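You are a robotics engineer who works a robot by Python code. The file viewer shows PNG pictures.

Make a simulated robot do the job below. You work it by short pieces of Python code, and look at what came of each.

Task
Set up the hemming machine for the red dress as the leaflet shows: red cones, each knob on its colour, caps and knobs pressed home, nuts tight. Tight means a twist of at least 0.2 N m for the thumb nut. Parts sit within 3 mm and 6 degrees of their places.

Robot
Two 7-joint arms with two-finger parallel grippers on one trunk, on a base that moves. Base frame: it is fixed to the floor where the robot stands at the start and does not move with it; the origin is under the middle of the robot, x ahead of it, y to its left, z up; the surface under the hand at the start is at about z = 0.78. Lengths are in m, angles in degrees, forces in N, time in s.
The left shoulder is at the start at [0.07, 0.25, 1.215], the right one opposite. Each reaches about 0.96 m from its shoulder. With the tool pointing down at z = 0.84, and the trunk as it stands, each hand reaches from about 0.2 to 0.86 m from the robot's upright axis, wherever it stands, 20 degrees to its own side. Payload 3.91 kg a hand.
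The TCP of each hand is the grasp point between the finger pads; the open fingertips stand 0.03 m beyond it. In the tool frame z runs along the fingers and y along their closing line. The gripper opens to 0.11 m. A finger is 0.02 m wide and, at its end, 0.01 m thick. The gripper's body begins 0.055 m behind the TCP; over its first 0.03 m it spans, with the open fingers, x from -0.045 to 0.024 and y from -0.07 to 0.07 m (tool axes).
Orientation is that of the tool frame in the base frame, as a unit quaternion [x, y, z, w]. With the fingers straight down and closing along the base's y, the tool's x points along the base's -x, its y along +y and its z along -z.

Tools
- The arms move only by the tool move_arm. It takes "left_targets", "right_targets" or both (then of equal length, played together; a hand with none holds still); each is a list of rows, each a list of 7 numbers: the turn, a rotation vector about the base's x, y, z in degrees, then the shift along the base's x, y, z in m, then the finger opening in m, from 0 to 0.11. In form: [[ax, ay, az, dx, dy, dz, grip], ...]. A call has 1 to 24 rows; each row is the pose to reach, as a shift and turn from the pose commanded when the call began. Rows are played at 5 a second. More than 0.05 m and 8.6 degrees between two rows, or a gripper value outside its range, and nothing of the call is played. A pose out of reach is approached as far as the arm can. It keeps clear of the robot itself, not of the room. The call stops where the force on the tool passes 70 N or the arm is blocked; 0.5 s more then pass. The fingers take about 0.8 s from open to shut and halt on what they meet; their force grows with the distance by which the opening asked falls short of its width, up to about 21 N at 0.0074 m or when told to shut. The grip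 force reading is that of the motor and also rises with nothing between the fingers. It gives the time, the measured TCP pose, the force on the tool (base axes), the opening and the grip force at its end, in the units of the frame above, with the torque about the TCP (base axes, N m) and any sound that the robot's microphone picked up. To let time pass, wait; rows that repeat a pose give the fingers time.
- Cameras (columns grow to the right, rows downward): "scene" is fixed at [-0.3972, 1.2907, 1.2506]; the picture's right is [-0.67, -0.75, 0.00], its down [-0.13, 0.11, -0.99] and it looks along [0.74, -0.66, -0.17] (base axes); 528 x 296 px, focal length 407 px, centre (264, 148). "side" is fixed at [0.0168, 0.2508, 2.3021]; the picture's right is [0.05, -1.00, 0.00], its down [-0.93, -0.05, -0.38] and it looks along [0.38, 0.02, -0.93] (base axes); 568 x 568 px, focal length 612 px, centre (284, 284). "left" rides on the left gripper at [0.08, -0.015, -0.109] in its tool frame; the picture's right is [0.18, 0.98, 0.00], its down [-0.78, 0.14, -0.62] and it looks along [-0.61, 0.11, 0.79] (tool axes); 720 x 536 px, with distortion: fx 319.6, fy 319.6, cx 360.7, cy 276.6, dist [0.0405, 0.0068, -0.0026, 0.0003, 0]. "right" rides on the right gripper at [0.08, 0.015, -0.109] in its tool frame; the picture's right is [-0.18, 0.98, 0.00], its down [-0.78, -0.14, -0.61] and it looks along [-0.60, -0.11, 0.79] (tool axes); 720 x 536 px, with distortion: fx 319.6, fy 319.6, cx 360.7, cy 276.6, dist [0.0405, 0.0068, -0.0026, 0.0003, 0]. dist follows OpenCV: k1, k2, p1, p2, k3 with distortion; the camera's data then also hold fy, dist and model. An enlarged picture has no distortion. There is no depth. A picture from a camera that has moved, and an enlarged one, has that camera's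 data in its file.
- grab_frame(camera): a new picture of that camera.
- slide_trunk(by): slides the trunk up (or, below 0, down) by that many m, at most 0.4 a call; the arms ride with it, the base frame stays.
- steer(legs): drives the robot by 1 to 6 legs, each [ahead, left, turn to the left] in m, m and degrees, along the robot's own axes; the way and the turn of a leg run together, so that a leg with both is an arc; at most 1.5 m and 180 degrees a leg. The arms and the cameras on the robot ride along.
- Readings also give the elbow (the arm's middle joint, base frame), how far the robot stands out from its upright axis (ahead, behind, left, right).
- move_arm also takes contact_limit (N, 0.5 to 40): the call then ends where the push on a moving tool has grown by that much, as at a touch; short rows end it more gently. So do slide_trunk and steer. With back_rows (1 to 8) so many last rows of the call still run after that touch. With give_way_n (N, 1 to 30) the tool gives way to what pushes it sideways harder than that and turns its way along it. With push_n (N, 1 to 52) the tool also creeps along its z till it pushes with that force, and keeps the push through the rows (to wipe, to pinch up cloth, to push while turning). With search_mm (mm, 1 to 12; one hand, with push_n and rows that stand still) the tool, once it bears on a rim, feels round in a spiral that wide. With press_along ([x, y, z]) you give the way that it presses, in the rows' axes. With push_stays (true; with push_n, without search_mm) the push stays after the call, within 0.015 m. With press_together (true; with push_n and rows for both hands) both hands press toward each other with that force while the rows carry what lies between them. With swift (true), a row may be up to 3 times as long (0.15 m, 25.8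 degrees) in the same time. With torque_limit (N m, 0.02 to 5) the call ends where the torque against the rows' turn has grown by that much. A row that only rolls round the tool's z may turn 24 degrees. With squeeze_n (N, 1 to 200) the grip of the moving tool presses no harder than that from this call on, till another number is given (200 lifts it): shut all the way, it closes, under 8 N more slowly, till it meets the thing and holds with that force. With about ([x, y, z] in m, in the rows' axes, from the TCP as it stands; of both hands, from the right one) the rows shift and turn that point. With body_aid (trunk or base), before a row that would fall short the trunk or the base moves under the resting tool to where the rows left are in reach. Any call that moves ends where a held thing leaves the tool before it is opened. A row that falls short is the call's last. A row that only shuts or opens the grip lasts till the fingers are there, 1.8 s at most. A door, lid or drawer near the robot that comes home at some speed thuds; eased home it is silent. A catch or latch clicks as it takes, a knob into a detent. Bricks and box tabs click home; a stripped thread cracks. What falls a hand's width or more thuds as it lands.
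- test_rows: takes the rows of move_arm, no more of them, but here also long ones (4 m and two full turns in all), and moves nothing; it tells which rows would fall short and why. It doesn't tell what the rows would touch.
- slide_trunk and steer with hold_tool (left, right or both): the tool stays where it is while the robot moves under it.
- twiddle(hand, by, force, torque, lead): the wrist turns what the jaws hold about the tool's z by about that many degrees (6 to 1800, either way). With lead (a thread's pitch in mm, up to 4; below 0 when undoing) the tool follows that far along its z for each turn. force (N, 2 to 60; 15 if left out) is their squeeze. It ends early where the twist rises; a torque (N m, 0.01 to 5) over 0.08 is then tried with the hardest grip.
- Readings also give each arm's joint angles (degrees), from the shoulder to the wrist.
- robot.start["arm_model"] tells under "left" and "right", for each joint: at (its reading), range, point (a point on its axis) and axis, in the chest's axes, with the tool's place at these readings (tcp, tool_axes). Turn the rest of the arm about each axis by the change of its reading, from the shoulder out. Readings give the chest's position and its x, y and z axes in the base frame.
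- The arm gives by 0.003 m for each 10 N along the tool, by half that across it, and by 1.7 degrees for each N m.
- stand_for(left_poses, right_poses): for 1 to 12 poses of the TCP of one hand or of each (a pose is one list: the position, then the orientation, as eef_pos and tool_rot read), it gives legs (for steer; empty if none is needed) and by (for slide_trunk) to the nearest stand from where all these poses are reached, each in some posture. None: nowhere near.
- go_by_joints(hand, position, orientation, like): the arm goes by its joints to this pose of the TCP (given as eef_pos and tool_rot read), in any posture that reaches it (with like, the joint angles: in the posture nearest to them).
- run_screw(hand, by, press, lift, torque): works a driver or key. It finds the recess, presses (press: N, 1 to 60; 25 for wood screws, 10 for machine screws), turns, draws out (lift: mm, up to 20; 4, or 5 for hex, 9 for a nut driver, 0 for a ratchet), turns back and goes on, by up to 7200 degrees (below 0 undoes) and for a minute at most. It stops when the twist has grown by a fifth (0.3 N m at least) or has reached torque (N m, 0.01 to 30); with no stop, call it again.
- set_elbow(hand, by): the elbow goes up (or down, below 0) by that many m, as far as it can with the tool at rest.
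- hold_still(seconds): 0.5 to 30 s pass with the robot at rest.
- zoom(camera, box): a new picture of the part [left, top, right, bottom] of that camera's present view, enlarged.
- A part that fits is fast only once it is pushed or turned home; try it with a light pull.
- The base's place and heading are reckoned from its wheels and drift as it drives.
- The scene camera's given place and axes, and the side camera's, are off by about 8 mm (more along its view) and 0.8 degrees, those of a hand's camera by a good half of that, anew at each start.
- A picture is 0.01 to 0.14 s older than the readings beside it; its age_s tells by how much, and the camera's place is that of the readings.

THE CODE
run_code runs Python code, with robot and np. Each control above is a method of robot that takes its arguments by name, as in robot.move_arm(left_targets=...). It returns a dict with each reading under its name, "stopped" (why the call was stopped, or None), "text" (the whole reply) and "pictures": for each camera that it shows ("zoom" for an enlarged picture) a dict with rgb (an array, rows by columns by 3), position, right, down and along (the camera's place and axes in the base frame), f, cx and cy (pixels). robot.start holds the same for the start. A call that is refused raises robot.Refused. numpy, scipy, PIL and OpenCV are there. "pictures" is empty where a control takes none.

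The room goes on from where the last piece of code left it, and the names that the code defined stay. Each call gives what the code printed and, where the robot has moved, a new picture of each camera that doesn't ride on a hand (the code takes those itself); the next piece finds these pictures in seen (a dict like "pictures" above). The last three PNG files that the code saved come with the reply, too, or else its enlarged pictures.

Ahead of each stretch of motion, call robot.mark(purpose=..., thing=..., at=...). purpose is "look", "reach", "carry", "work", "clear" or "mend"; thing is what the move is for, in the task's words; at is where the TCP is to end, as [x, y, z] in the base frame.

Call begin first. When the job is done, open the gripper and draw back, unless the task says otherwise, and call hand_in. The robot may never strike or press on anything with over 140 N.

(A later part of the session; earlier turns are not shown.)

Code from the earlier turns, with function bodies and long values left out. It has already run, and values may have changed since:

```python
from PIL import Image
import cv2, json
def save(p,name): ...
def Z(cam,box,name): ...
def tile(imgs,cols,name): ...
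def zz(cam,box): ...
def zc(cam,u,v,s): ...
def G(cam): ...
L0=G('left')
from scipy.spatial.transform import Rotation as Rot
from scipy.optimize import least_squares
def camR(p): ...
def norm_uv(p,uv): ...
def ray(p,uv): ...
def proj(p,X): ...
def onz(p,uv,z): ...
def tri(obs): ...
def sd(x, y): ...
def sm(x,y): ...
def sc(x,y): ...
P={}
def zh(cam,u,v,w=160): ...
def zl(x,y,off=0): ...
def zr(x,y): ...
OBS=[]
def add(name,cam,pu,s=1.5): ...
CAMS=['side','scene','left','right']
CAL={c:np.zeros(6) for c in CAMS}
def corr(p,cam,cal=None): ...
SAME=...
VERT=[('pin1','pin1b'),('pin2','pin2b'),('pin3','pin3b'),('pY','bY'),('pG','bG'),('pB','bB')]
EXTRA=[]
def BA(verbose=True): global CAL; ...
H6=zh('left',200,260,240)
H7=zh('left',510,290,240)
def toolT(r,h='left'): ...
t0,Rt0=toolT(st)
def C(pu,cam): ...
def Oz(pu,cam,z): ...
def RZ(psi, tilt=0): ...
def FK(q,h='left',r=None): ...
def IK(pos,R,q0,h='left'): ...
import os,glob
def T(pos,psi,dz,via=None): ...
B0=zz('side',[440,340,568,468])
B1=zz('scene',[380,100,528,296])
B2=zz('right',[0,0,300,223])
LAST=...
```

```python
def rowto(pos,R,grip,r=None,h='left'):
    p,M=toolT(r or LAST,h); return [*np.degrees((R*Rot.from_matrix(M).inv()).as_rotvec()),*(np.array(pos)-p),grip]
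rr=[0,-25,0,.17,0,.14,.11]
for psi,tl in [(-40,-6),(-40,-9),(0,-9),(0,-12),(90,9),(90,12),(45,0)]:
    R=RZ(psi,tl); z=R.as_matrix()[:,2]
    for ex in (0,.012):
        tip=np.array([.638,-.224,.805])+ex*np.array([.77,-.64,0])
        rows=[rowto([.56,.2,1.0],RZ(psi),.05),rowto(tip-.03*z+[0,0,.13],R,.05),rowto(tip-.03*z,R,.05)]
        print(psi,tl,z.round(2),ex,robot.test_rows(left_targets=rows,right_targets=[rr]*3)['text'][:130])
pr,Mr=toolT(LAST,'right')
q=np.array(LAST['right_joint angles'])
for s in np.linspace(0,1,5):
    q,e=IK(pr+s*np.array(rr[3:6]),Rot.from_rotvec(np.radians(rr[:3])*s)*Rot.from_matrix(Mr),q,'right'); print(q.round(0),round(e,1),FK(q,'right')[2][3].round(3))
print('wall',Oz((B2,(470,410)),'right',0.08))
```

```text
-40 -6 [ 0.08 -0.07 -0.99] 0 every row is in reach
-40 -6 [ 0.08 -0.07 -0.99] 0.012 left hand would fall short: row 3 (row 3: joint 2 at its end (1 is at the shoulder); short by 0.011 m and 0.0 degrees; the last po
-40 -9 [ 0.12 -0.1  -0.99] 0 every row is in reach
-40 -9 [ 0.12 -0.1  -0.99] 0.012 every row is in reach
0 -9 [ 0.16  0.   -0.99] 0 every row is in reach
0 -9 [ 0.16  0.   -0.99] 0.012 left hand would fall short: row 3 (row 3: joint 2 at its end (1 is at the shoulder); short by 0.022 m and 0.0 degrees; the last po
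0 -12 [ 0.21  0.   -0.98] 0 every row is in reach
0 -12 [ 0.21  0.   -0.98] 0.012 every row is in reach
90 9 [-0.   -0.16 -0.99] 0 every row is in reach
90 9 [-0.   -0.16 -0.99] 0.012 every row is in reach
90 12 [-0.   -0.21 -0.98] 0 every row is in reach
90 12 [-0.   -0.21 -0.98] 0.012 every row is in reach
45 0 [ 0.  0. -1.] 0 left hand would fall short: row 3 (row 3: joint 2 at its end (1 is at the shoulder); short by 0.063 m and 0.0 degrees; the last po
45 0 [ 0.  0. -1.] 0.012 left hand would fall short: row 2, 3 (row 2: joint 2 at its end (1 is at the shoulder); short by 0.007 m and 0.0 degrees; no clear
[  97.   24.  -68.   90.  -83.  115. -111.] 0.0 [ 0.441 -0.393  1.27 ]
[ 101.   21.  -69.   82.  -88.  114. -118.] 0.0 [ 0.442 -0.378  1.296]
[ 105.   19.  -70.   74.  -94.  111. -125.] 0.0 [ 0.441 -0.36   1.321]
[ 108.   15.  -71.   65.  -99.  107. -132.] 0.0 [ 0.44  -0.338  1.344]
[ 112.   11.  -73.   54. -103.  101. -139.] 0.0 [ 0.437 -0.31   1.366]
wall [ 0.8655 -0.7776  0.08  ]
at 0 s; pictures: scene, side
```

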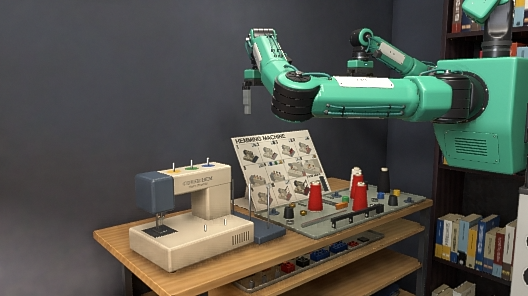

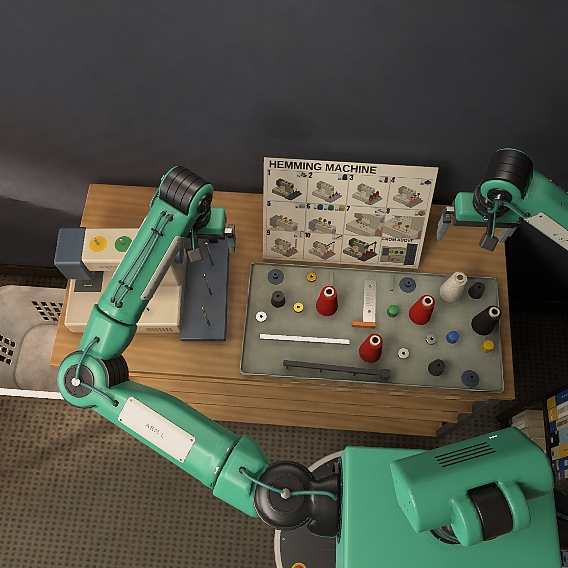

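```python
LOG=[]
def upd(r,show=True):
    global LAST
    LAST=r; LOG.append({k:v for k,v in r.items() if k not in('pictures','text')})
    if show:
        p,M=toolT(r); z=M[:,2]; psi=np.degrees(np.arctan2(-M[0,1],M[1,1]))
        print('t',r['t'],'stop',r['stopped'],'pos',p,'psi %.1f'%psi,'z',z.round(3),'gap',r['left_finger_gap'],'gf',r['left_grip_force'],'F',r['left_ft_force'],'M',r['left_moment'],'elb',np.round(r['left_elbow'],2),'q',np.round(r['left_joint angles']))
        ex=[l for l in r['text'].split('\n') if not any(l.startswith(s) for s in('t:','left_','right_','trunk','robot x','stands','chest'))]
        if ex: print('   ',' | '.join(ex))
    return r
GRIP=[0.11]
def plan(wps,blend=.04,vmax=.043,wmax=8.,ease=(.4,.75),end=(.65,.35,.12),r=None,h='left'):
    p0,M0=toolT(r or LAST,h); R0=Rot.from_matrix(M0)
    V=[np.r_[0,0,0,0,0,0,GRIP[0] if h=='left' else .11]]; bl=[0]
    for w in wps:
        v=V[-1].copy(); v[3:6]=np.array(w[0])-p0
        if len(w)>1 and w[1] is not None: v[:3]=np.degrees((w[1]*R0.inv()).as_rotvec())
        if len(w)>2 and w[2] is not None: v[6]=w[2]
        V.append(v); bl.append(w[3] if len(w)>3 else blend)
    D=[V[0]]
    def seg(a,b): D.extend(a+(b-a)*t for t in np.linspace(0,1,40)[1:])
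    for i in range(1,len(V)):
        if i==len(V)-1: seg(D[-1],V[i]); break
        l1=np.linalg.norm((V[i]-V[i-1])[3:6])+1e-9; l2=np.linalg.norm((V[i+1]-V[i])[3:6])+1e-9
        a=V[i]+(V[i-1]-V[i])*min(bl[i]/l1,.5 if i>1 else .9); b=V[i]+(V[i+1]-V[i])*min(bl[i]/l2,.5 if i<len(V)-2 else .9)
        seg(D[-1],a); D.extend((1-t)**2*a+2*t*(1-t)*V[i]+t*t*b for t in np.linspace(0,1,25)[1:])
    D=np.array(D); d=np.diff(D,axis=0); Rr=Rot.from_rotvec(np.radians(D[:,:3]))
    da=np.degrees((Rr[1:]*Rr[:-1].inv()).magnitude())
    s=np.r_[0,np.cumsum(np.maximum(np.linalg.norm(d[:,3:6],axis=1)/vmax,da/wmax)+1e-9)]
    n=max(0,int(np.ceil(s[-1]-sum(ease)-sum(end)))); st=np.r_[ease,np.ones(n),end]
    if s[-1]<1: st=np.array([.4,.4,.2]) if s[-1]>.15 else np.array([1.])
    u=np.cumsum(st)/st.sum()*s[-1]
    return np.stack([np.interp(u,s,D[:,j]) for j in range(7)],1)
def box(x,y,z,n=(3,3,4)):
    return np.array([[a,b,c] for a in np.linspace(*x,n[0]) for b in np.linspace(*y,n[1]) for c in np.linspace(*z,n[2])])
def ring(r,z,n=16): a=np.linspace(0,2*np.pi,n,endpoint=False); return np.stack([r*np.cos(a),r*np.sin(a),np.full(n,z)],1)
def handpts(g):
    f=np.vstack([box((-.01,.01),(g/2,g/2+.01),(.005,.03)),box((-.011,.011),(g/2,g/2+.016),(-.055,.005),(3,3,8))])
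    return {'finger':np.vstack([f,f*[1,-1,1]]),'body':box((-.045,.024),(-.056,.056),(-.115,-.055),(8,12,5)),
      'cam':box((.066,.104),(-.033,.003),(-.135,-.098),(4,4,3)),'wrist':np.vstack([ring(.048,z) for z in np.linspace(-.12,-.24,5)])}
MYAW=2.55
def Mrot(): return Rot.from_euler('z',MYAW,degrees=True).as_matrix()
def mach(u,v,z): q=np.r_[P['pin2'][:2],0]+Mrot()@np.array([u,v,0]); q[2]=z; return q
def sdbox(X,lo,hi):
    q=np.maximum(np.array(lo)-X,X-np.array(hi)); return np.linalg.norm(np.maximum(q,0),axis=1)+np.minimum(q.max(1),0)
def sdcone(X,c,z0,z1,r0,r1):
    t=np.clip((X[:,2]-z0)/(z1-z0),0,1); q=np.stack([np.linalg.norm(X[:,:2]-c[:2],axis=1)-(r0+(r1-r0)*t),np.maximum(z0-X[:,2],X[:,2]-z1)],1)
    return np.linalg.norm(np.maximum(q,0),axis=1)+np.minimum(q.max(1),0)
SH={'hol':(.036,.019,.0145),'con':(.107,.029,.019),'cap':(.018,.022,.008),'dis':(.008,.014,.014),'nut':(.014,.0135,.0135),'k':(.022,.015,.013)}
def shp(n): return SH.get(n[:3],SH['k'])
LOOSE={n:None for n in 'capA capB capC holA holB holC discA discB discC nutA nutB coneA coneB coneC coneK coneW kG kB kY'.split()}
BOXES={'mast':([.473,.11,.78],[.492,.342,.795]),'tarm':([.386,.01,.78],[.419,.278,.823]),'fence':([.522,.043,.78],[.537,.107,.803])}
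MB={'plate':([-.122,-.045,.78],[.184,.075,.805]),'bed':([-.105,.066,.78],[.13,.385,.847]),'column':([.006,.068,.84],[.095,.16,1.002]),'marm':([.006,.068,.94],[.095,.28,1.002]),'head':([.002,.272,.885],[.1,.36,1.006]),'wheel':([.015,.047,.918],[.085,.07,.988]),'socket':([.149,-.012,.8],[.174,.012,.84])}
def envd(X,skip=()):
    d={}
    for n,c in LOOSE.items():
        c=P[n] if c is None else c; hh,r0,r1=shp(n); d[n]=sdcone(X,c,c[2]-hh,c[2],r0,r1)
    for n,(lo,hi) in BOXES.items(): d[n]=sdbox(X,lo,hi)
    Y=(X-np.r_[P['pin2'][:2],0])@Mrot()
    for n,(lo,hi) in MB.items(): d[n]=sdbox(Y,lo,hi)
    for n in('pin1','pin2','pin3','pY','pG','pB','st1','st2'):
        if n in P: d[n]=sdcone(X,P[n],.8,P[n][2],.003,.003)
    d['leaflet']=np.maximum(((.700+(X[:,2]-.78)*.52)-X[:,0])*.887,np.maximum(X[:,1]-.352,-.085-X[:,1])); d['wall']=.865-X[:,0]; d['tray']=X[:,2]-.781
    return {k:v.min() for k,v in d.items() if k not in skip}
HELD=[None]
def check(rows,skip=(),lim=.015,r=None):
    p0,M0=toolT(r or LAST); best={}; prev=np.r_[0,0,0,0,0,0,rows[0][6]]
    for i,row in enumerate(rows):
        for t in(.25,.5,.75,1):
            v=prev+(np.array(row)-prev)*t; M=Rot.from_rotvec(np.radians(v[:3])).as_matrix()@M0; p=p0+v[3:6]
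            parts=handpts(max(v[6],(r or LAST)['left_finger_gap'] if HELD[0] is not None else 0))
            if HELD[0] is not None: parts['held']=HELD[0]
            for pn,pts in parts.items():
                for k,dd in envd(p+pts@M.T,skip).items():
                    if dd<best.get((pn,k),(lim,))[0]: best[(pn,k)]=(dd,i)
        prev=np.array(row)
    print(len(rows),'rows; close:',{f'{a}-{b}':(round(float(v[0])*1000,1),v[1]) for (a,b),v in best.items()})
    return best
def run(rows,**kw):
    rows=np.array(rows,float); rows[:,6]=np.clip(rows[:,6],0,.11)
    r=robot.move_arm(left_targets=rows.tolist(),**kw); GRIP[0]=float(rows[-1,6]); return upd(r)
P['pB']=P['bB']+[0,0,.026]
hov=np.r_[P['holA'][:2],.955]
rows=plan([(hov+[0,.01,.06],RZ(80),.052),(hov,RZ(90),.052)])
check(rows); 
n=len(rows); e=np.linspace(0,1,n+1)[1:]; e=e*e*(3-2*e)
rrows=[[0,-25*s,0,.16*s,0,.15*s,.11] for s in e]
print(robot.test_rows(left_targets=rows.tolist(),right_targets=rrows)['text']); print(rows.round(3))
```

```text
15 rows; close: {}
every row is in reach
[[ 0.004  0.003  2.951  0.001 -0.005 -0.006  0.108]
 [ 0.01   0.008  8.485  0.004 -0.015 -0.019  0.104]
 [ 0.019  0.016 15.864  0.007 -0.027 -0.035  0.098]
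 [ 0.028  0.023 23.243  0.01  -0.04  -0.051  0.093]
 [ 0.036  0.031 30.621  0.014 -0.053 -0.067  0.088]
 [ 0.045  0.038 38.     0.017 -0.065 -0.083  0.082]
 [ 0.054  0.045 45.379  0.02  -0.078 -0.1    0.077]
 [ 0.063  0.053 52.757  0.024 -0.091 -0.116  0.072]
 [ 0.072  0.06  60.136  0.027 -0.103 -0.132  0.066]
 [ 0.08   0.068 67.515  0.03  -0.116 -0.148  0.061]
 [ 0.088  0.075 74.893  0.033 -0.128 -0.167  0.056]
 [ 0.092  0.082 82.272  0.035 -0.139 -0.193  0.053]
 [ 0.092  0.087 86.936  0.036 -0.145 -0.217  0.052]
 [ 0.09   0.089 89.218  0.036 -0.147 -0.231  0.052]
 [ 0.09   0.09  90.     0.036 -0.148 -0.235  0.052]]
at 0 s; pictures: scene, side
```

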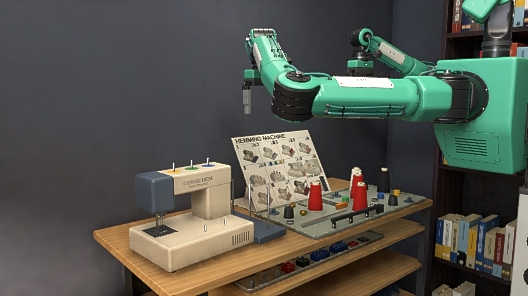

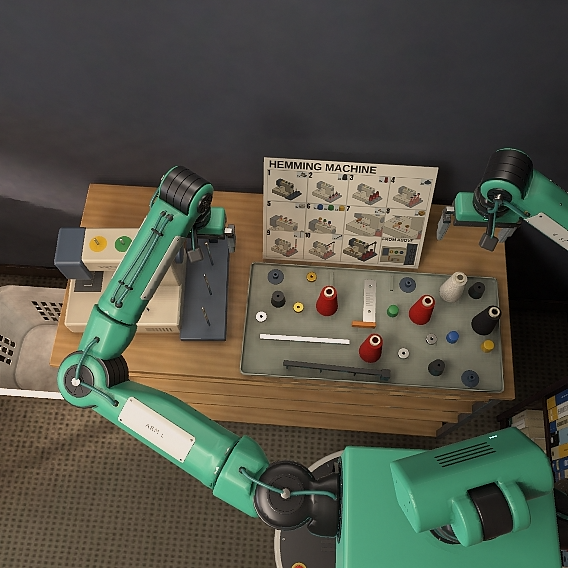

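```python
robot.mark(purpose='reach',thing='first cone holder',at=[.590,.300,.835])
r=run(rows,right_targets=rrows)
print(r['text'])
L1=G('left'); save(L1,'a.png')
def camtool(p,r=None):
    t,M=toolT(r or LAST); return M.T@(p['position']-t), np.degrees(Rot.from_matrix(M.T@camR(p)).as_rotvec())
print(camtool(L1),camtool(L0,robot.start))
```

```text
t 4.7 stop None pos [0.5883 0.298  0.9555] psi 90.0 z [-0.004 -0.001 -1.   ] gap 0.0519 gf 0.1 F [0.7, 0.6, 0.2] M [-0.02, 0.0, 0.0] elb [0.32 0.56 1.16] q [ 76.  53. -81. 101.  81. -89. 138.]
    left joints allow a turn about the tool's z of: [310.0, -30.0] | right joints allow a turn about the tool's z of: [310.0, -30.0]
t: 4.7
left_eef_pos: [0.5883, 0.298, 0.9555]
left_tool_rot: [-0.707, 0.707, 0.001, -0.002]
left_ft_force: [0.7, 0.6, 0.2]
left_moment: [-0.02, 0.0, 0.0]
left_finger_gap: 0.0519
left_grip_force: 0.1
left_joint angles: [75.9, 52.9, -81.1, 101.1, 81.3, -89.3, 137.5]
left_elbow: [0.3222, 0.5576, 1.1552]
right_eef_pos: [0.7387, -0.0885, 1.3881]
right_tool_rot: [0.0, 0.976, -0.002, 0.218]
right_ft_force: [-0.2, -0.3, 0.0]
right_moment: [-0.02, 0.02, 0.02]
right_finger_gap: 0.1098
right_grip_force: 0.1
right_joint angles: [118.7, 14.0, -85.5, 57.2, -90.2, 96.3, -136.8]
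right_elbow: [0.4126, -0.3295, 1.406]
left joints allow a turn about the tool's z of: [310.0, -30.0]
right joints allow a turn about the tool's z of: [310.0, -30.0]
trunk travel left (down, up): [-0.65, 0.29]
robot x, y, heading: [0.0002, 0.0017, -0.1]
stands out: [0.76, 0.29, 0.635, 0.403]
chest position: [0.006, 0.0012, 1.2148]
chest axes: [[1.0, 0.0, -0.0042], [0.0, 1.0, -0.0008], [0.0042, 0.0008, 1.0]]
(array([ 0.0815, -0.0149, -0.109 ]), array([-31.4977, -26.3734,  76.7227])) (array([ 0.0784, -0.0151, -0.1112]), array([-31.6433, -26.1921,  76.5903]))
at 5 s; pictures: scene, side, a.png
```

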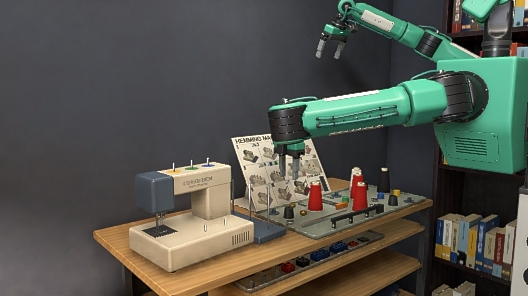

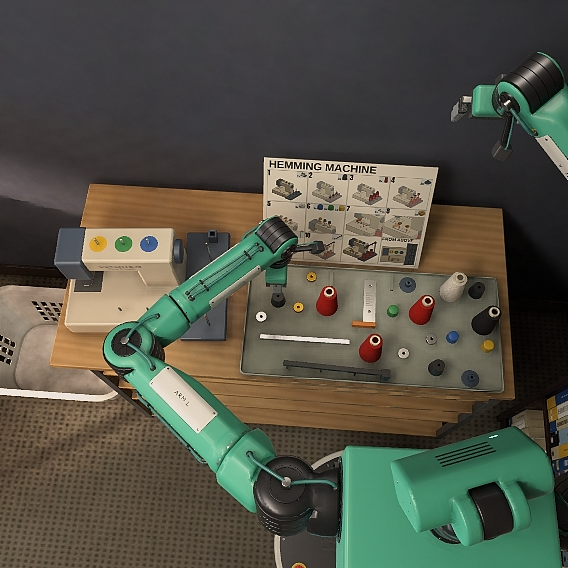

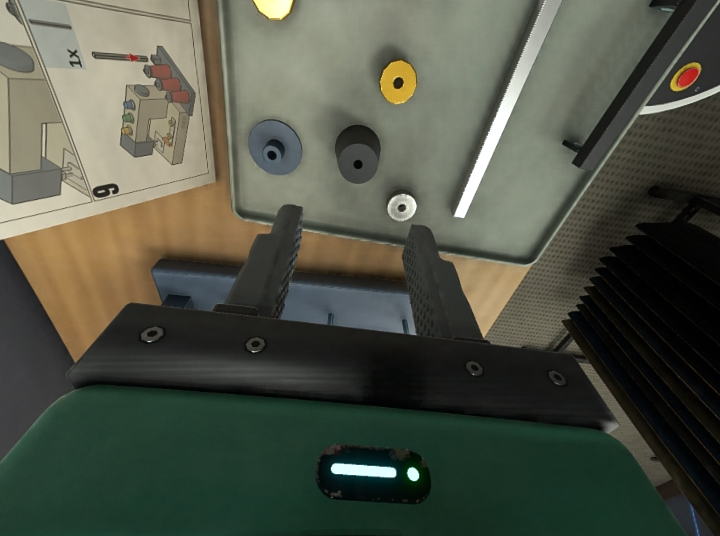

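```python
g=robot.grab_frame(camera='left'); print(g.keys()); print(g['text']); print({k:v for k,v in g['pictures']['left'].items() if k!='rgb'}); print({k:v for k,v in L1.items() if k!='rgb'})
print(FK(LAST['left_joint angles'])[0], FK(robot.start['left_joint angles'],r=robot.start)[0])
def crops(cam,pts,name='a.png',w=None,cols=4,sz=300,base=None):
    # sharp crops centred on the predicted place of each point; red ticks mark the prediction
    base=base or G(cam); out={}; ims=[]
    H,W=base['rgb'].shape[:2]
    for n,X in pts.items():
        u,v=proj(corr(base,cam),X)[0]; ww=w or W/6; hh=ww*H/W
        if not(0<u<W and 0<v<H): print(n,'outside'); continue
        uu=min(max(u,ww/2),W-ww/2); vv=min(max(v,hh/2),H-hh/2)
        p=zz(cam,[uu-ww/2,vv-hh/2,uu+ww/2,vv+hh/2]); u,v=proj(corr(p,cam),X)[0]
        x0,y0=int(round(u))-sz//2,int(round(v))-sz//2
        im=np.array(Image.fromarray(p['rgb']).crop((x0,y0,x0+sz,y0+sz)))
        q=dict(p); q['cx']=p['cx']-x0; q['cy']=p['cy']-y0; q['rgb']=im.copy(); q['cell']=len(ims); q['cols']=cols; q['sz']=sz; out[n]=q
        c=sz//2
        for a,b in(((c,0),(c,14)),((c,sz-14),(c,sz)),((0,c),(14,c)),((sz-14,c),(sz,c))): cv2.line(im,a,b,(255,0,0),1)
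        cv2.putText(im,n,(4,16),0,.55,(255,255,0),1); ims.append(im)
    tile(ims,min(cols,len(ims)),name)
    for q in out.values(): q['cols']=min(cols,len(ims))
    for f in glob.glob('*_zoom.png'): os.remove(f)
    return out
def at(q,x,y): return (q,(x-(q['cell']%q['cols'])*q['sz'],y-(q['cell']//q['cols'])*q['sz']))
c1=crops('left',{n:P[n] for n in['capA','holA','discA','nutB','pin1b','pin2b']},cols=3,sz=400)
c2=crops('side',{n:P[n] for n in['pB','pG','st1','pin3']},'b.png',cols=2,sz=400)
```

```text
dict_keys(['stopped', 'text', 'taken', 'pictures'])
taken
{'position': array([0.6037, 0.2167, 1.0646]), 'right': array([-0.9844, -0.176 ,  0.0043]), 'down': array([-0.1363,  0.7772,  0.6142]), 'along': array([-0.1115,  0.604 , -0.7891]), 'f': 319.6, 'cx': 360.7, 'cy': 276.6, 'fy': 319.6, 'dist': array([ 0.0405,  0.0068, -0.0026,  0.0003,  0.    ]), 'model': 'radial', 'age_s': 0.11}
{'position': array([0.6037, 0.2167, 1.0646]), 'right': array([-0.9844, -0.176 ,  0.0043]), 'down': array([-0.1363,  0.7772,  0.6142]), 'along': array([-0.1115,  0.604 , -0.7891]), 'f': 319.6, 'cx': 360.7, 'cy': 276.6, 'fy': 319.6, 'dist': array([ 0.0405,  0.0068, -0.0026,  0.0003,  0.    ]), 'model': 'radial', 'age_s': 0.11}
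[0.5851 0.2971 0.9578] [0.5504 0.4461 1.1941]
at 5 s; pictures: a.png, b.png
```

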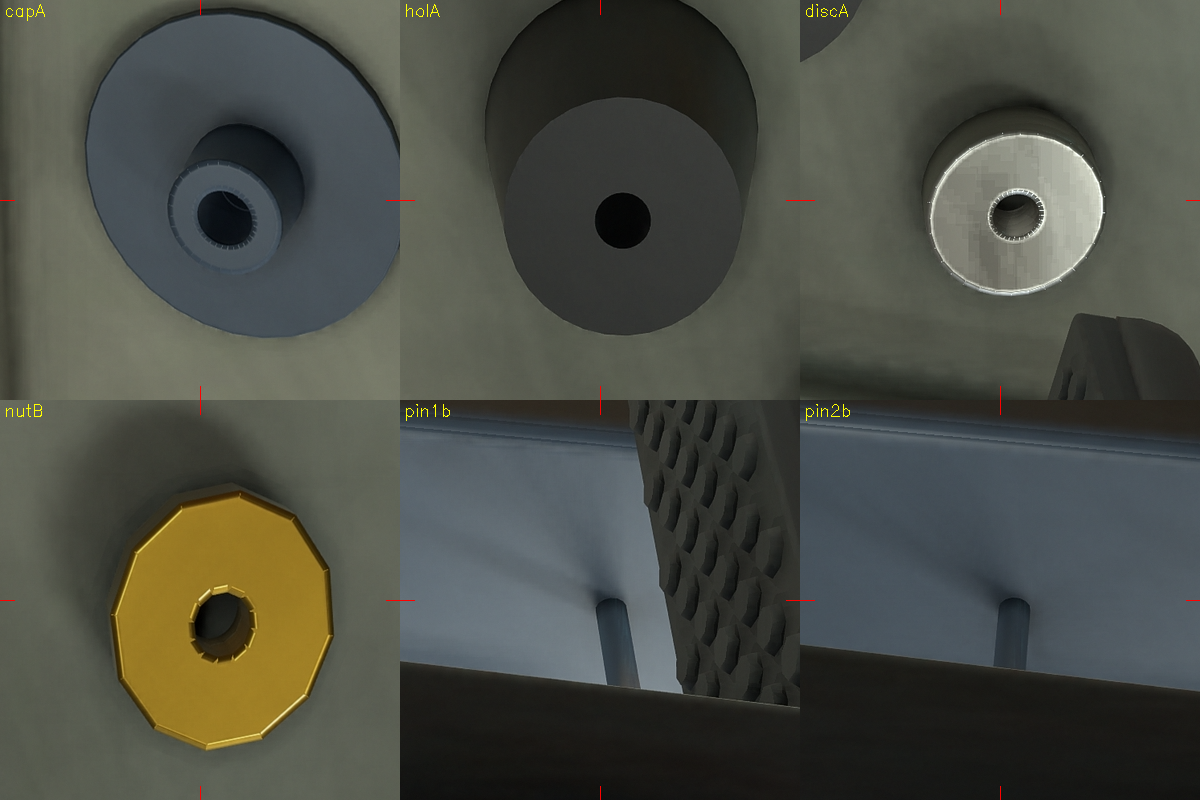

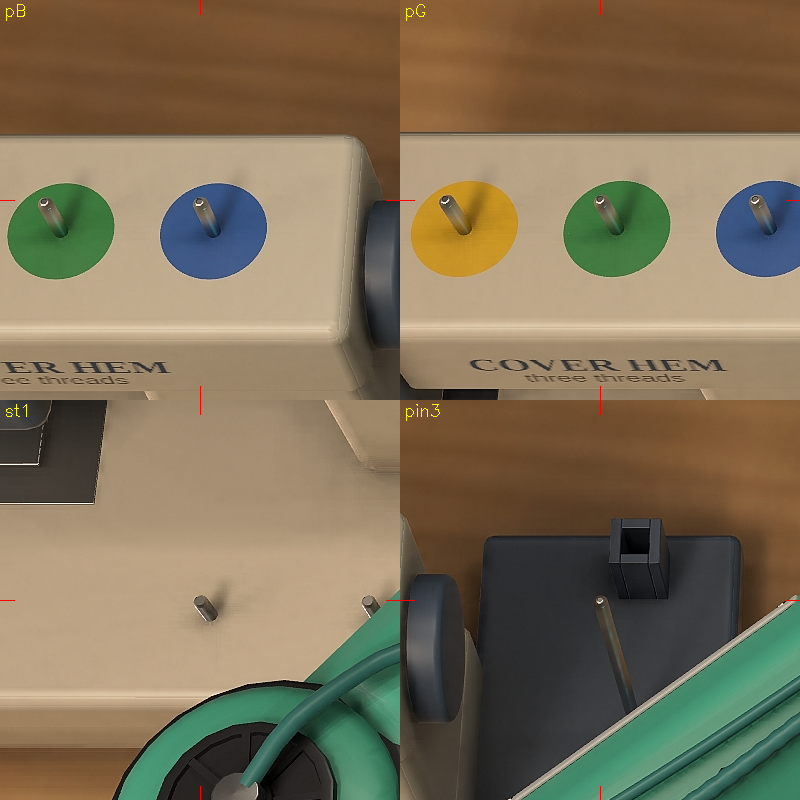

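```python
MT0=np.array([.08,-.015,-.109]); MR0=Rot.from_rotvec(np.radians([-31.57,-26.28,76.66]))
VIEWS={}; MOUNT=np.zeros(6); OB2=[]; FOB=[]
def newview(p,r=None):
    r=r or LAST; t,M=toolT(r); Rc=Rot.from_matrix(camR(p))*MR0.inv(); tc=np.array(p['position'])-Rc.apply(MT0)
    Re=Rot.from_matrix(M); Rm=Rot.from_rotvec(.4*(Rc*Re.inv()).as_rotvec())*Re
    k=len(VIEWS); VIEWS[k]=dict(t=t+.3*(tc-t),R=Rm,d=np.zeros(6),te=t,tc=tc,Re=Re,Rc=Rc,fk=FK(r['left_joint angles'],r=r)[0],key=tuple(p['position'])); return k
def vid(p):
    for k,v in VIEWS.items():
        if v['key']==tuple(p['position']): return k
    return newview(p)
def vpose(k): v=VIEWS[k]; return v['t']+v['d'][3:],Rot.from_rotvec(v['d'][:3])*v['R']
def mount(): return MT0+MOUNT[3:],MR0*Rot.from_rotvec(MOUNT[:3])
corr0=corr
def corr(p,cam,cal=None):
    if cam!='left': return corr0(p,cam)
    t,R=vpose(vid(p)); mt,mR=mount(); q=dict(p); q['position']=t+R.apply(mt); q['right'],q['down'],q['along']=(R*mR).as_matrix().T; return q
def intool(p):
    mt,mR=mount(); q=dict(p); q['position']=mt; q['right'],q['down'],q['along']=mR.as_matrix().T; return q
newview(L0,robot.start); newview(L1)
def add(name,cam,pu,s=1.5): OBS.append((name,cam,{k:v for k,v in pu[0].items() if k!='rgb'},np.array(pu[1],float),s))
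def addf(pu,X,s=2.): FOB.append((norm_uv(*pu)[0],np.array(X),pu[0]['f']/s))
for pic,uv,X in [(H6,(467,77),(.0095,-.055,.03)),(H6,(474,185),(-.0095,-.055,.03)),(H7,(242,98),(.0095,.055,.03)),(H7,(203,190),(-.0095,.055,.03))]: addf((pic,uv),X,2.5)
def BA(show=None):
    global MOUNT
    names=sorted({o[0] for o in OBS}); ix={n:i for i,n in enumerate(names)}
    for n in names:
        if n not in P:
            ob=[(corr(o[2],o[1]),o[3]) for o in OBS if o[0]==n]; P[n]=tri(ob)[0] if len(ob)>1 else onz(ob[0][0],ob[0][1],0.8)
    isL=np.array([o[1]=='left' for o in OBS]); vk=sorted({vid(o[2]) for o in OBS if o[1]=='left'}); nv=len(vk)
    vi=np.array([vk.index(vid(o[2])) if o[1]=='left' else 0 for o in OBS])
    x0=np.concatenate([CAL['side'],CAL['scene'],MOUNT,CAL['right']]+[VIEWS[k]['d'] for k in vk]+[P[n] for n in names]); o0=24+6*nv
    Rn=np.array([camR(o[2]) for o in OBS]); On=np.array([o[2]['position'] for o in OBS]); ci=np.array([CAMS.index(o[1]) for o in OBS]); pi=np.array([ix[o[0]] for o in OBS])
    un=np.array([norm_uv(o[2],o[3])[0] for o in OBS]); w=np.array([o[2]['f']/o[4] for o in OBS])
    Vt=np.array([VIEWS[k]['t'] for k in vk]); VR=np.array([VIEWS[k]['R'].as_matrix() for k in vk])
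    Fu=np.array([f[0] for f in FOB]); FX=np.array([f[1] for f in FOB]); Fw=np.array([f[2] for f in FOB]); M0=MR0.as_matrix()
    def reproj(x):
        Cc=x[:24].reshape(4,6); D=x[24:o0].reshape(-1,6); X=x[o0:].reshape(-1,3); dR=Rot.from_rotvec(Cc[:,:3]).as_matrix()
        c=np.einsum('ni,nij->nj',np.einsum('ni,nij->nj',X[pi]-On,Rn)-Cc[ci,3:],dR[ci])
        Rv=Rot.from_rotvec(D[:,:3]).as_matrix()@VR; mR=M0@dR[2]; mt=MT0+Cc[2,3:]
        cl=(np.einsum('ni,nij->nj',X[pi]-(Vt+D[:,3:])[vi],Rv[vi])-mt)@mR
        c=np.where(isL[:,None],cl,c); cf=(FX-mt)@mR
        return c[:,:2]/c[:,2:]-un,c[:,2],cf[:,:2]/cf[:,2:]-Fu
    SG=[np.array([ix[n] for n in g if n in ix]) for g in SAME]; SG=[g for g in SG if len(g)>1]
    def f(x):
        Cc=x[:24].reshape(4,6); D=x[24:o0].reshape(-1,6); X=x[o0:].reshape(-1,3); e,_,ef=reproj(x)
        r=[(e*w[:,None]).ravel(),(ef*Fw[:,None]).ravel(),(D[:,:3]/np.radians(.12)).ravel(),(D[:,3:]/.0008).ravel()]
        for i in range(4):
            s=1 if i<2 else .55; r.append(Cc[i,:3]/np.radians(.56*s)); r.append(Cc[i,3:]/(np.array([.006,.006,.012 if i<2 else .006])*s))
        for g in SG: r.append((X[g,2]-X[g,2].mean())/.0003)
        for a,b in VERT:
            if a in ix and b in ix: r.append((X[ix[a],:2]-X[ix[b],:2])/.0002)
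        for fn in EXTRA: r.append(np.atleast_1d(fn(lambda n:X[ix[n]])))
        r.append((x[o0:]-x0[o0:])/1.0); return np.concatenate(r)
    s=least_squares(f,x0,loss='soft_l1',f_scale=2,x_scale=1e-3,max_nfev=30)
    CAL['side'],CAL['scene'],MOUNT,CAL['right']=[s.x[6*i:6*i+6].copy() for i in range(4)]
    for i,k in enumerate(vk): VIEWS[k]['d']=s.x[24+6*i:30+6*i].copy()
    for n in names: P[n]=s.x[o0+3*ix[n]:o0+3+3*ix[n]].copy()
    e,d,ef=reproj(s.x); sg=np.sqrt(np.diag(np.linalg.inv(s.jac.T@s.jac)))
    print('mount',np.degrees(MOUNT[:3]).round(2),(MOUNT[3:]*1000).round(1),'+-',np.degrees(sg[12:15]).round(2),(sg[15:18]*1000).round(1),'finger res mm',(np.linalg.norm(ef,axis=1)*160).round(2))
    for k in vk[-6:]:
        t,R=vpose(k); v=VIEWS[k]; print(' view',k,'true-eef',((t-v['te'])*1000).round(1),np.degrees((R*v['Re'].inv()).as_rotvec()).round(2),'true-cam',((t-v['tc'])*1000).round(1),np.degrees((R*v['Rc'].inv()).as_rotvec()).round(2),'true-fk',((t-v['fk'])*1000).round(1))
    for n in (names if show is None else show): print(n,P[n],(sg[o0+3*ix[n]:o0+3+3*ix[n]]*1000).round(1),[OBS[j][1][:2]+'%.1f'%(np.linalg.norm(e[j])*d[j]*1000) for j in range(len(OBS)) if OBS[j][0]==n])
for n,xy in dict(capA=(225.5,217.5),holA=(622.5,220),discA=(1016.5,215),nutB=(223,624),pin1b=(611,609),pin2b=(1014,609)).items(): add(n,'left',at(c1[n],*xy),2.5 if 'pin' in n else 1.5)
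for n,cn,xy in [('pB','pB',(199,202)),('bB','pB',(213.5,231)),('bG','pG',(616.5,228.5)),('st1','st1',(200,600)),('sk1','pin3',(612,519)),('sk2','pin3',(661,520)),('sk3','pin3',(659,561)),('sk4','pin3',(609,560))]: add(n,'side',at(c2[cn],*xy))
for n,xy in dict(sk3=(1011,954),sk4=(1066,956),sk1=(1062,1001),sk2=(1008,996)).items(): add(n,'left',zl(*xy),2)
SAME.append(['sk1','sk2','sk3','sk4'])
BA()
F1=zh('left',292,225,120);F2=zh('left',418,245,120); F3=zh('left',480,190,120); F4=zh('left',595,140,120); tile([F1['rgb'],F2['rgb'],F3['rgb'],F4['rgb']],2,'a.png')
```

```text
mount [-0.25  0.1   0.33] [0.  2.9 1. ] +- [0.15 0.15 0.13] [0.5 0.5 0.5] finger res mm [0.21 0.19 0.26 0.22]
 view 0 true-eef [0.3 0.2 0.9] [ 0.11 -0.03  0.  ] true-cam [-1.3  0.1 -1.3] [ 0.04 -0.03 -0.1 ] true-fk [ 3.8  1.3 -2.7]
 view 1 true-eef [ 0.4 -0.5 -0.1] [ 0.   -0.05 -0.08] true-cam [ 0.2  0.9 -0.1] [-0.01  0.03  0.02] true-fk [ 3.6  0.4 -2.3]
bB [0.6321 0.6045 1.002 ] [1.1 1.2 1.3] ['sc0.2', 'si0.1']
bG [0.6292 0.6645 1.002 ] [1.1 1.3 1.3] ['sc0.7', 'le0.3', 'si0.2']
bY [0.6265 0.7245 1.002 ] [1.2 1.5 1.2] ['si0.2', 'sc0.2', 'le0.0']
capA [0.6541 0.3113 0.7998] [0.8 0.8 1.7] ['si0.1', 'sc0.6', 'le0.2', 'ri0.2', 'le0.0']
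capB [ 0.6468 -0.0421  0.7998] [1.4 1.4 1.8] ['si0.1', 'sc0.1', 'ri0.1']
capC [ 0.3989 -0.1917  0.7999] [1.7 2.  1.8] ['si0.2', 'sc1.4']
coneA [0.576  0.1718 0.8887] [0.9 0.9 1.5] ['si0.6', 'le0.3', 'ri0.2']
coneB [ 0.5638 -0.0706  0.8886] [1.3 1.5 1.5] ['si0.5', 'sc1.1', 'ri0.2']
coneC [0.4568 0.0591 0.8886] [1.2 1.3 1.5] ['si0.1', 'sc0.5']
coneK [ 0.5429 -0.2316  0.8886] [1.7 2.  1.5] ['si0.8', 'ri0.4']
coneW [ 0.6301 -0.1541  0.8886] [1.5 1.7 1.5] ['si0.2', 'ri0.1']
discA [0.5377 0.3423 0.7902] [0.8 0.8 1.6] ['si0.1', 'sc0.5', 'le0.1', 'le0.0']
discB [ 0.4979 -0.0987  0.7902] [1.4 1.6 1.7] ['si0.1', 'sc0.8', 'ri0.2']
discC [ 0.4561 -0.0259  0.7902] [1.4 1.5 1.7] ['si0.0']
g1 [0.6366 0.058  0.7848] [1.1 1.2 1.9] ['si0.1', 'le0.3', 'ri0.3']
g2 [0.5666 0.0601 0.7848] [1.1 1.2 1.9] ['si0.1', 'le0.3', 'ri0.3']
gc1 [0.657  0.0738 0.7846] [1.1 1.2 1.9] ['si0.7', 'le1.0', 'ri0.4']
gc2 [0.6562 0.0418 0.7847] [1.2 1.2 1.9] ['si0.4', 'le0.2', 'ri0.2']
holA [0.5862 0.3005 0.8176] [0.7 0.7 1.6] ['si0.2', 'sc0.1', 'le0.0', 'ri0.2', 'le0.0']
holB [ 0.6349 -0.2215  0.8176] [1.7 2.  1.7] ['si0.5', 'ri0.4']
holC [ 0.4218 -0.1074  0.8176] [1.6 1.7 1.7] ['si0.2', 'sc1.0']
kB [ 0.5049 -0.1513  0.8043] [1.5 1.8 1.9] ['si1.2', 'sc1.0', 'ri0.4']
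kG [ 0.5694 -0.0003  0.8043] [1.2 1.3 1.9] ['si1.0', 'sc1.1', 'ri0.6']
kY [ 0.485  -0.238   0.8043] [1.7 2.1 1.9] ['si0.9', 'sc1.3', 'ri0.3']
np1 [0.5623 0.8213 0.8472] [1.4 1.9 1.6] ['si0.3', 'sc0.4', 'le0.1']
np2 [0.5655 0.7517 0.8472] [1.3 1.7 1.6] ['si0.4', 'sc0.3', 'le0.3']
nutA [0.654  0.2149 0.7963] [0.9 0.9 1.7] ['si0.1', 'sc0.1', 'le0.1', 'ri0.2']
nutB [0.566  0.2467 0.7962] [0.8 0.8 1.7] ['si0.2', 'sc0.1', 'le0.2', 'ri0.2', 'le0.0']
pB [0.6321 0.6045 1.0277] [1.1 1.2 1.2] ['si0.1']
pG [0.6292 0.6645 1.0277] [1.1 1.3 1.2] ['si0.1', 'le0.1']
pY [0.6265 0.7246 1.0277] [1.2 1.5 1.2] ['si0.2', 'sc0.1', 'le0.1']
pin1 [0.5026 0.4729 0.9353] [0.8 0.9 1.3] ['si0.3', 'sc0.4', 'le0.4']
pin1b [0.5025 0.4728 0.8051] [0.8 0.9 1.6] ['si0.2', 'sc0.7', 'le0.8', 'le0.0']
pin2 [0.5875 0.4769 0.9352] [0.8 0.9 1.3] ['si0.3', 'sc0.4', 'le0.0']
pin2b [0.5874 0.4769 0.8051] [0.8 0.9 1.6] ['si0.2', 'le0.2', 'le0.1']
pin3 [0.6724 0.4807 0.9352] [1.  0.9 1.3] ['si0.1', 'sc0.2', 'le0.1']
pin3b [0.6724 0.4807 0.8051] [1.  0.9 1.6] ['si0.1', 'le0.1']
sk1 [0.7566 0.4955 0.8432] [3.4 1.5 6.1] ['si0.4', 'le0.7']
sk2 [0.7574 0.4733 0.8432] [3.4 1.3 6.1] ['si0.2', 'le0.3']
sk3 [0.7372 0.472  0.8432] [3.3 1.3 6.1] ['si0.4', 'le0.6']
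sk4 [0.7358 0.4942 0.8432] [3.3 1.4 6.1] ['si0.6', 'le0.9']
st1 [0.5178 0.6942 0.865 ] [1.1 1.5 1.6] ['sc0.2', 'le0.0', 'si0.0']
st2 [0.5209 0.6241 0.865 ] [1.  1.3 1.6] ['si0.4', 'sc0.1', 'le0.2']
at 5 s; pictures: a.png
```

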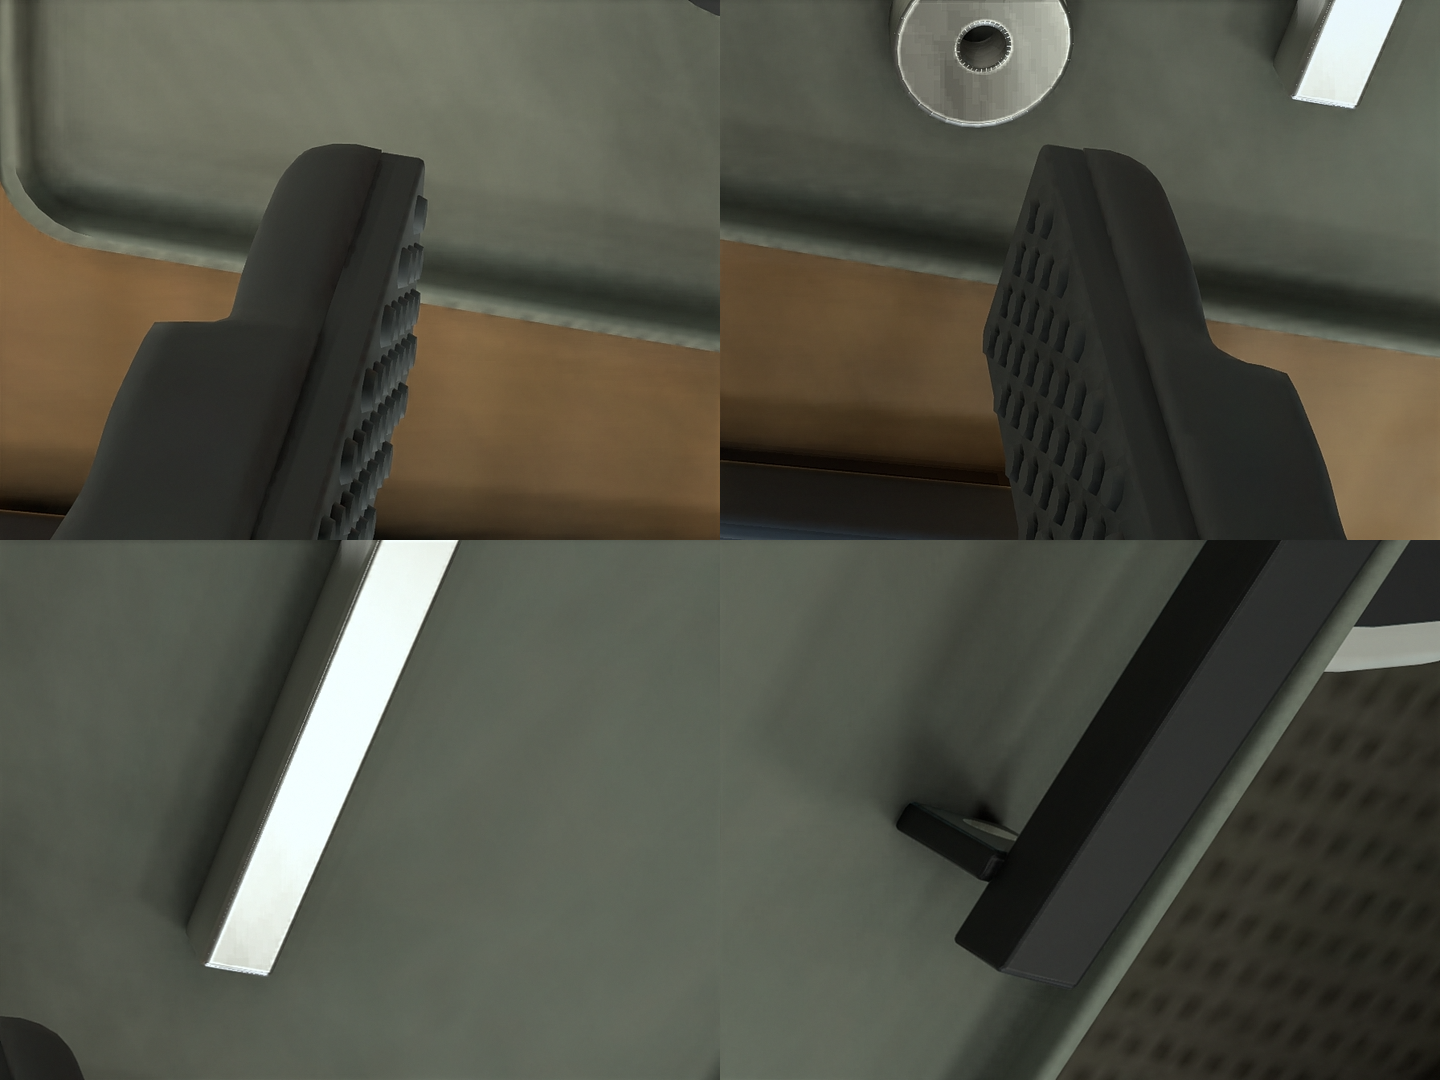

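```python
from scipy.ndimage import map_coordinates, gaussian_filter
def circ3(c,r,a,ax=None):
    if ax is None: e1,e2=np.array([1.,0,0]),np.array([0,1.,0])
    else:
        ax=np.array(ax)/np.linalg.norm(ax); e1=np.array([1.,0,0])-ax*ax[0]; e1/=np.linalg.norm(e1); e2=np.cross(ax,e1)
    return np.array(c)+r*(np.outer(np.cos(a),e1)+np.outer(np.sin(a),e2))
def fitc(q,c,r,free='xyr',arc=None,rng=(10,4,2.5),draw=None,ax=None):
    # q: picture with the pose of the wanted frame. Fits a level circle to the edges near it.
    im=gaussian_filter(q['rgb'].astype(float),(.8,.8,0)); x=np.r_[c,r].astype(float); fi=['xyzr'.index(k) for k in free]
    a=np.radians(np.concatenate([np.arange(*ar,3.) for ar in (arc or [(0,360)])]))
    for R_ in rng:
        uv=proj(q,circ3(x[:3],x[3],a,ax)); tg=proj(q,circ3(x[:3],x[3],a+.01,ax))-uv; nr=np.stack([tg[:,1],-tg[:,0]],1); nr/=np.linalg.norm(nr,axis=1)[:,None]
        s=np.arange(-R_,R_+.01,.25); S=uv[:,None]+s[None,:,None]*nr[:,None]
        pr=np.stack([map_coordinates(im[...,k],[S[...,1]-.5,S[...,0]-.5],order=1,mode='nearest') for k in range(3)],-1)
        g=np.linalg.norm(np.gradient(np.log(pr+12),axis=1),axis=2); j=g.argmax(1); E=S[np.arange(len(a)),j]
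        ok=(j>0)&(j<len(s)-1)&(E>1).all(1)&(E[:,0]<im.shape[1]-1)&(E[:,1]<im.shape[0]-1)
        def f(v):
            y=x.copy(); y[fi]=v; return ((proj(q,circ3(y[:3],y[3],a,ax))-E)*nr).sum(1)[ok]
        so=least_squares(f,x[fi],loss='cauchy',f_scale=.6,x_scale=1e-4); x[fi]=so.x
    if draw is not None:
        for u,v in proj(q,circ3(x[:3],x[3],np.linspace(0,6.28,60),ax)): cv2.circle(draw,(int(u),int(v)),0,(255,0,255),1)
    return x,round(float(np.median(np.abs(so.fun))),2),int(ok.sum())
ims=[]
q=corr(c1['holA'],'left'); d=q['rgb'].copy(); ims.append(d)
print('hol hole',fitc(q,P['holA'],.0034,draw=d),'top',fitc(q,P['holA'],.0145,draw=d))
print('hol bottom',fitc(q,P['holA']-[0,0,.036],.019,'zr',arc=[(190,240),(300,350)],draw=d))
q=corr(c1['capA'],'left'); d=q['rgb'].copy(); ims.append(d)
print('cap hole',fitc(q,P['capA'],.0034,draw=d),'boss',fitc(q,P['capA'],.007,draw=d,arc=[(0,180)]),'disc',fitc(q,P['capA']-[0,0,.015],.0215,'zr',arc=[(0,150)],draw=d),'under',fitc(q,P['capA']-[0,0,.018],.0215,'zr',arc=[(220,360)],draw=d))
q=corr(c1['discA'],'left'); d=q['rgb'].copy(); ims.append(d)
print('disc',fitc(q,P['discA'],.0135,draw=d),fitc(q,P['discA'],.0035,draw=d),fitc(q,P['discA']-[0,0,.008],.014,'z',arc=[(220,320)],draw=d))
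q=corr(c1['nutB'],'left'); d=q['rgb'].copy(); ims.append(d)
print('nut',fitc(q,P['nutB'],.013,draw=d),fitc(q,P['nutB'],.0035,draw=d))
tile(ims,2,'a.png')
for pic,uv,X in [(F1,(424,158),(.0095,-.0265,.03)),(F2,(323,146),(.0095,.0265,.03)),(F2,(263,350),(-.0095,.0265,.03))]:
    o,dd=ray(intool(pic),uv); print(o+dd*(.03-o[2])/dd[2])
c3=crops('scene',{n:P[n]-[0,0,dz] for n,dz in[('coneC',.02),('coneA',.09),('nutB',.005),('kG',.01),('holA',.015),('capA',.01)]},'b.png',cols=3,sz=290)
```

```text
hol hole (array([0.5861, 0.3006, 0.8176, 0.0035]), 0.24, 120) top (array([0.5861, 0.3006, 0.8176, 0.0151]), 0.25, 119)
hol bottom (array([0.5862, 0.3005, 0.7818, 0.0193]), 0.26, 32)
cap hole (array([0.6542, 0.3114, 0.7998, 0.0035]), 0.25, 120) boss (array([0.6541, 0.3106, 0.7998, 0.0076]), 0.52, 51) disc (array([0.6541, 0.3113, 0.7854, 0.0218]), 0.37, 50) under (array([0.6541, 0.3113, 0.7831, 0.022 ]), 0.28, 42)
disc (array([0.5377, 0.3423, 0.7902, 0.0134]), 0.53, 102) (array([0.5377, 0.3426, 0.7902, 0.0037]), 0.48, 119) (array([0.5377, 0.3423, 0.7815, 0.014 ]), 0.28, 25)
nut (array([0.566 , 0.2465, 0.7962, 0.0128]), 0.85, 106) (array([0.5658, 0.247 , 0.7962, 0.0035]), 0.56, 105)
[ 0.0096 -0.0263  0.03  ]
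[0.0093 0.0264 0.03  ]
[-0.0111  0.0267  0.03  ]
at 5 s; pictures: a.png, b.png
```

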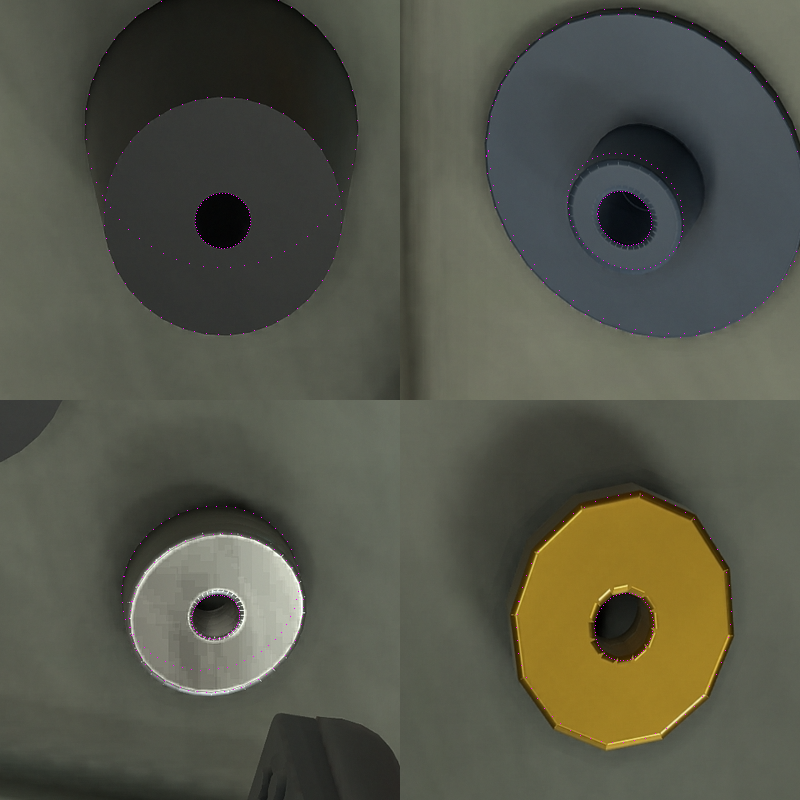

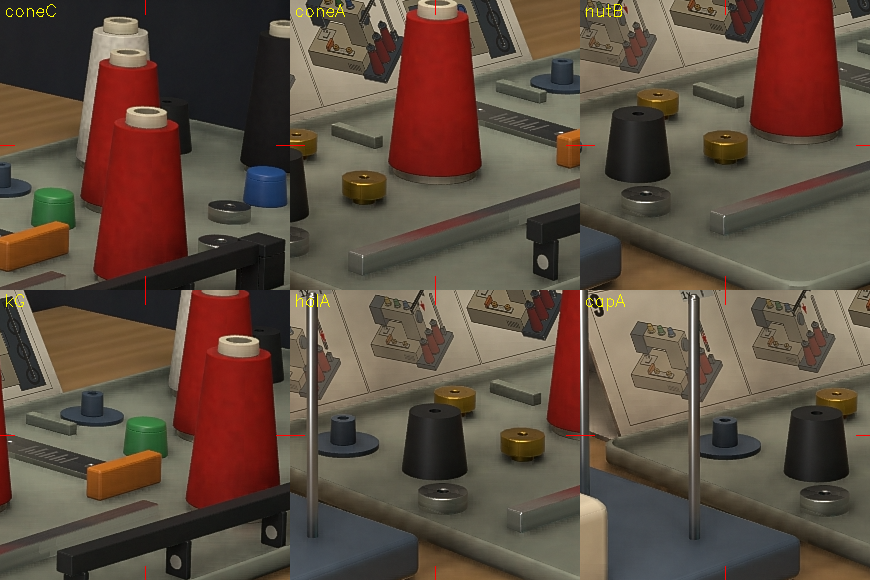

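```python
addf((F1,(424,158)),(.0095,-.0264,.03));addf((F2,(323,146)),(.0095,.0264,.03))
def settrue(k=None):
    global LAST
    k=len(VIEWS)-1 if k is None else k; t,R=vpose(k); LAST=dict(LAST); LAST['left_eef_pos']=list(t); LAST['left_tool_rot']=list(R.as_quat())
settrue()
g=P['holA']+[0,0,.03-.0105]
rows=plan([(g,RZ(90),.052)]); check(rows,skip=['holA'])
robot.mark(purpose='reach',thing='first cone holder',at=g.tolist())
run(rows)
L2=G('left'); save(L2,'a.png'); newview(L2)
c1=crops('left',{n:P[n] for n in['capA','holA','discA','nutB','nutA']},'b.png',cols=3,sz=530,base=L2)
```

```text
6 rows; close: {}
t 6.3 stop None pos [0.5855 0.3008 0.8377] psi 89.9 z [ 0.001 -0.004 -1.   ] gap 0.0519 gf 0.0 F [-0.5, 0.9, 0.1] M [-0.01, 0.02, -0.01] elb [0.32 0.55 1.11] q [ 67.  51. -85.  96.  74. -78. 136.]
    left joints allow a turn about the tool's z of: [310.0, -40.0]
nutA outside
at 6 s; pictures: scene, side, a.png, b.png
```

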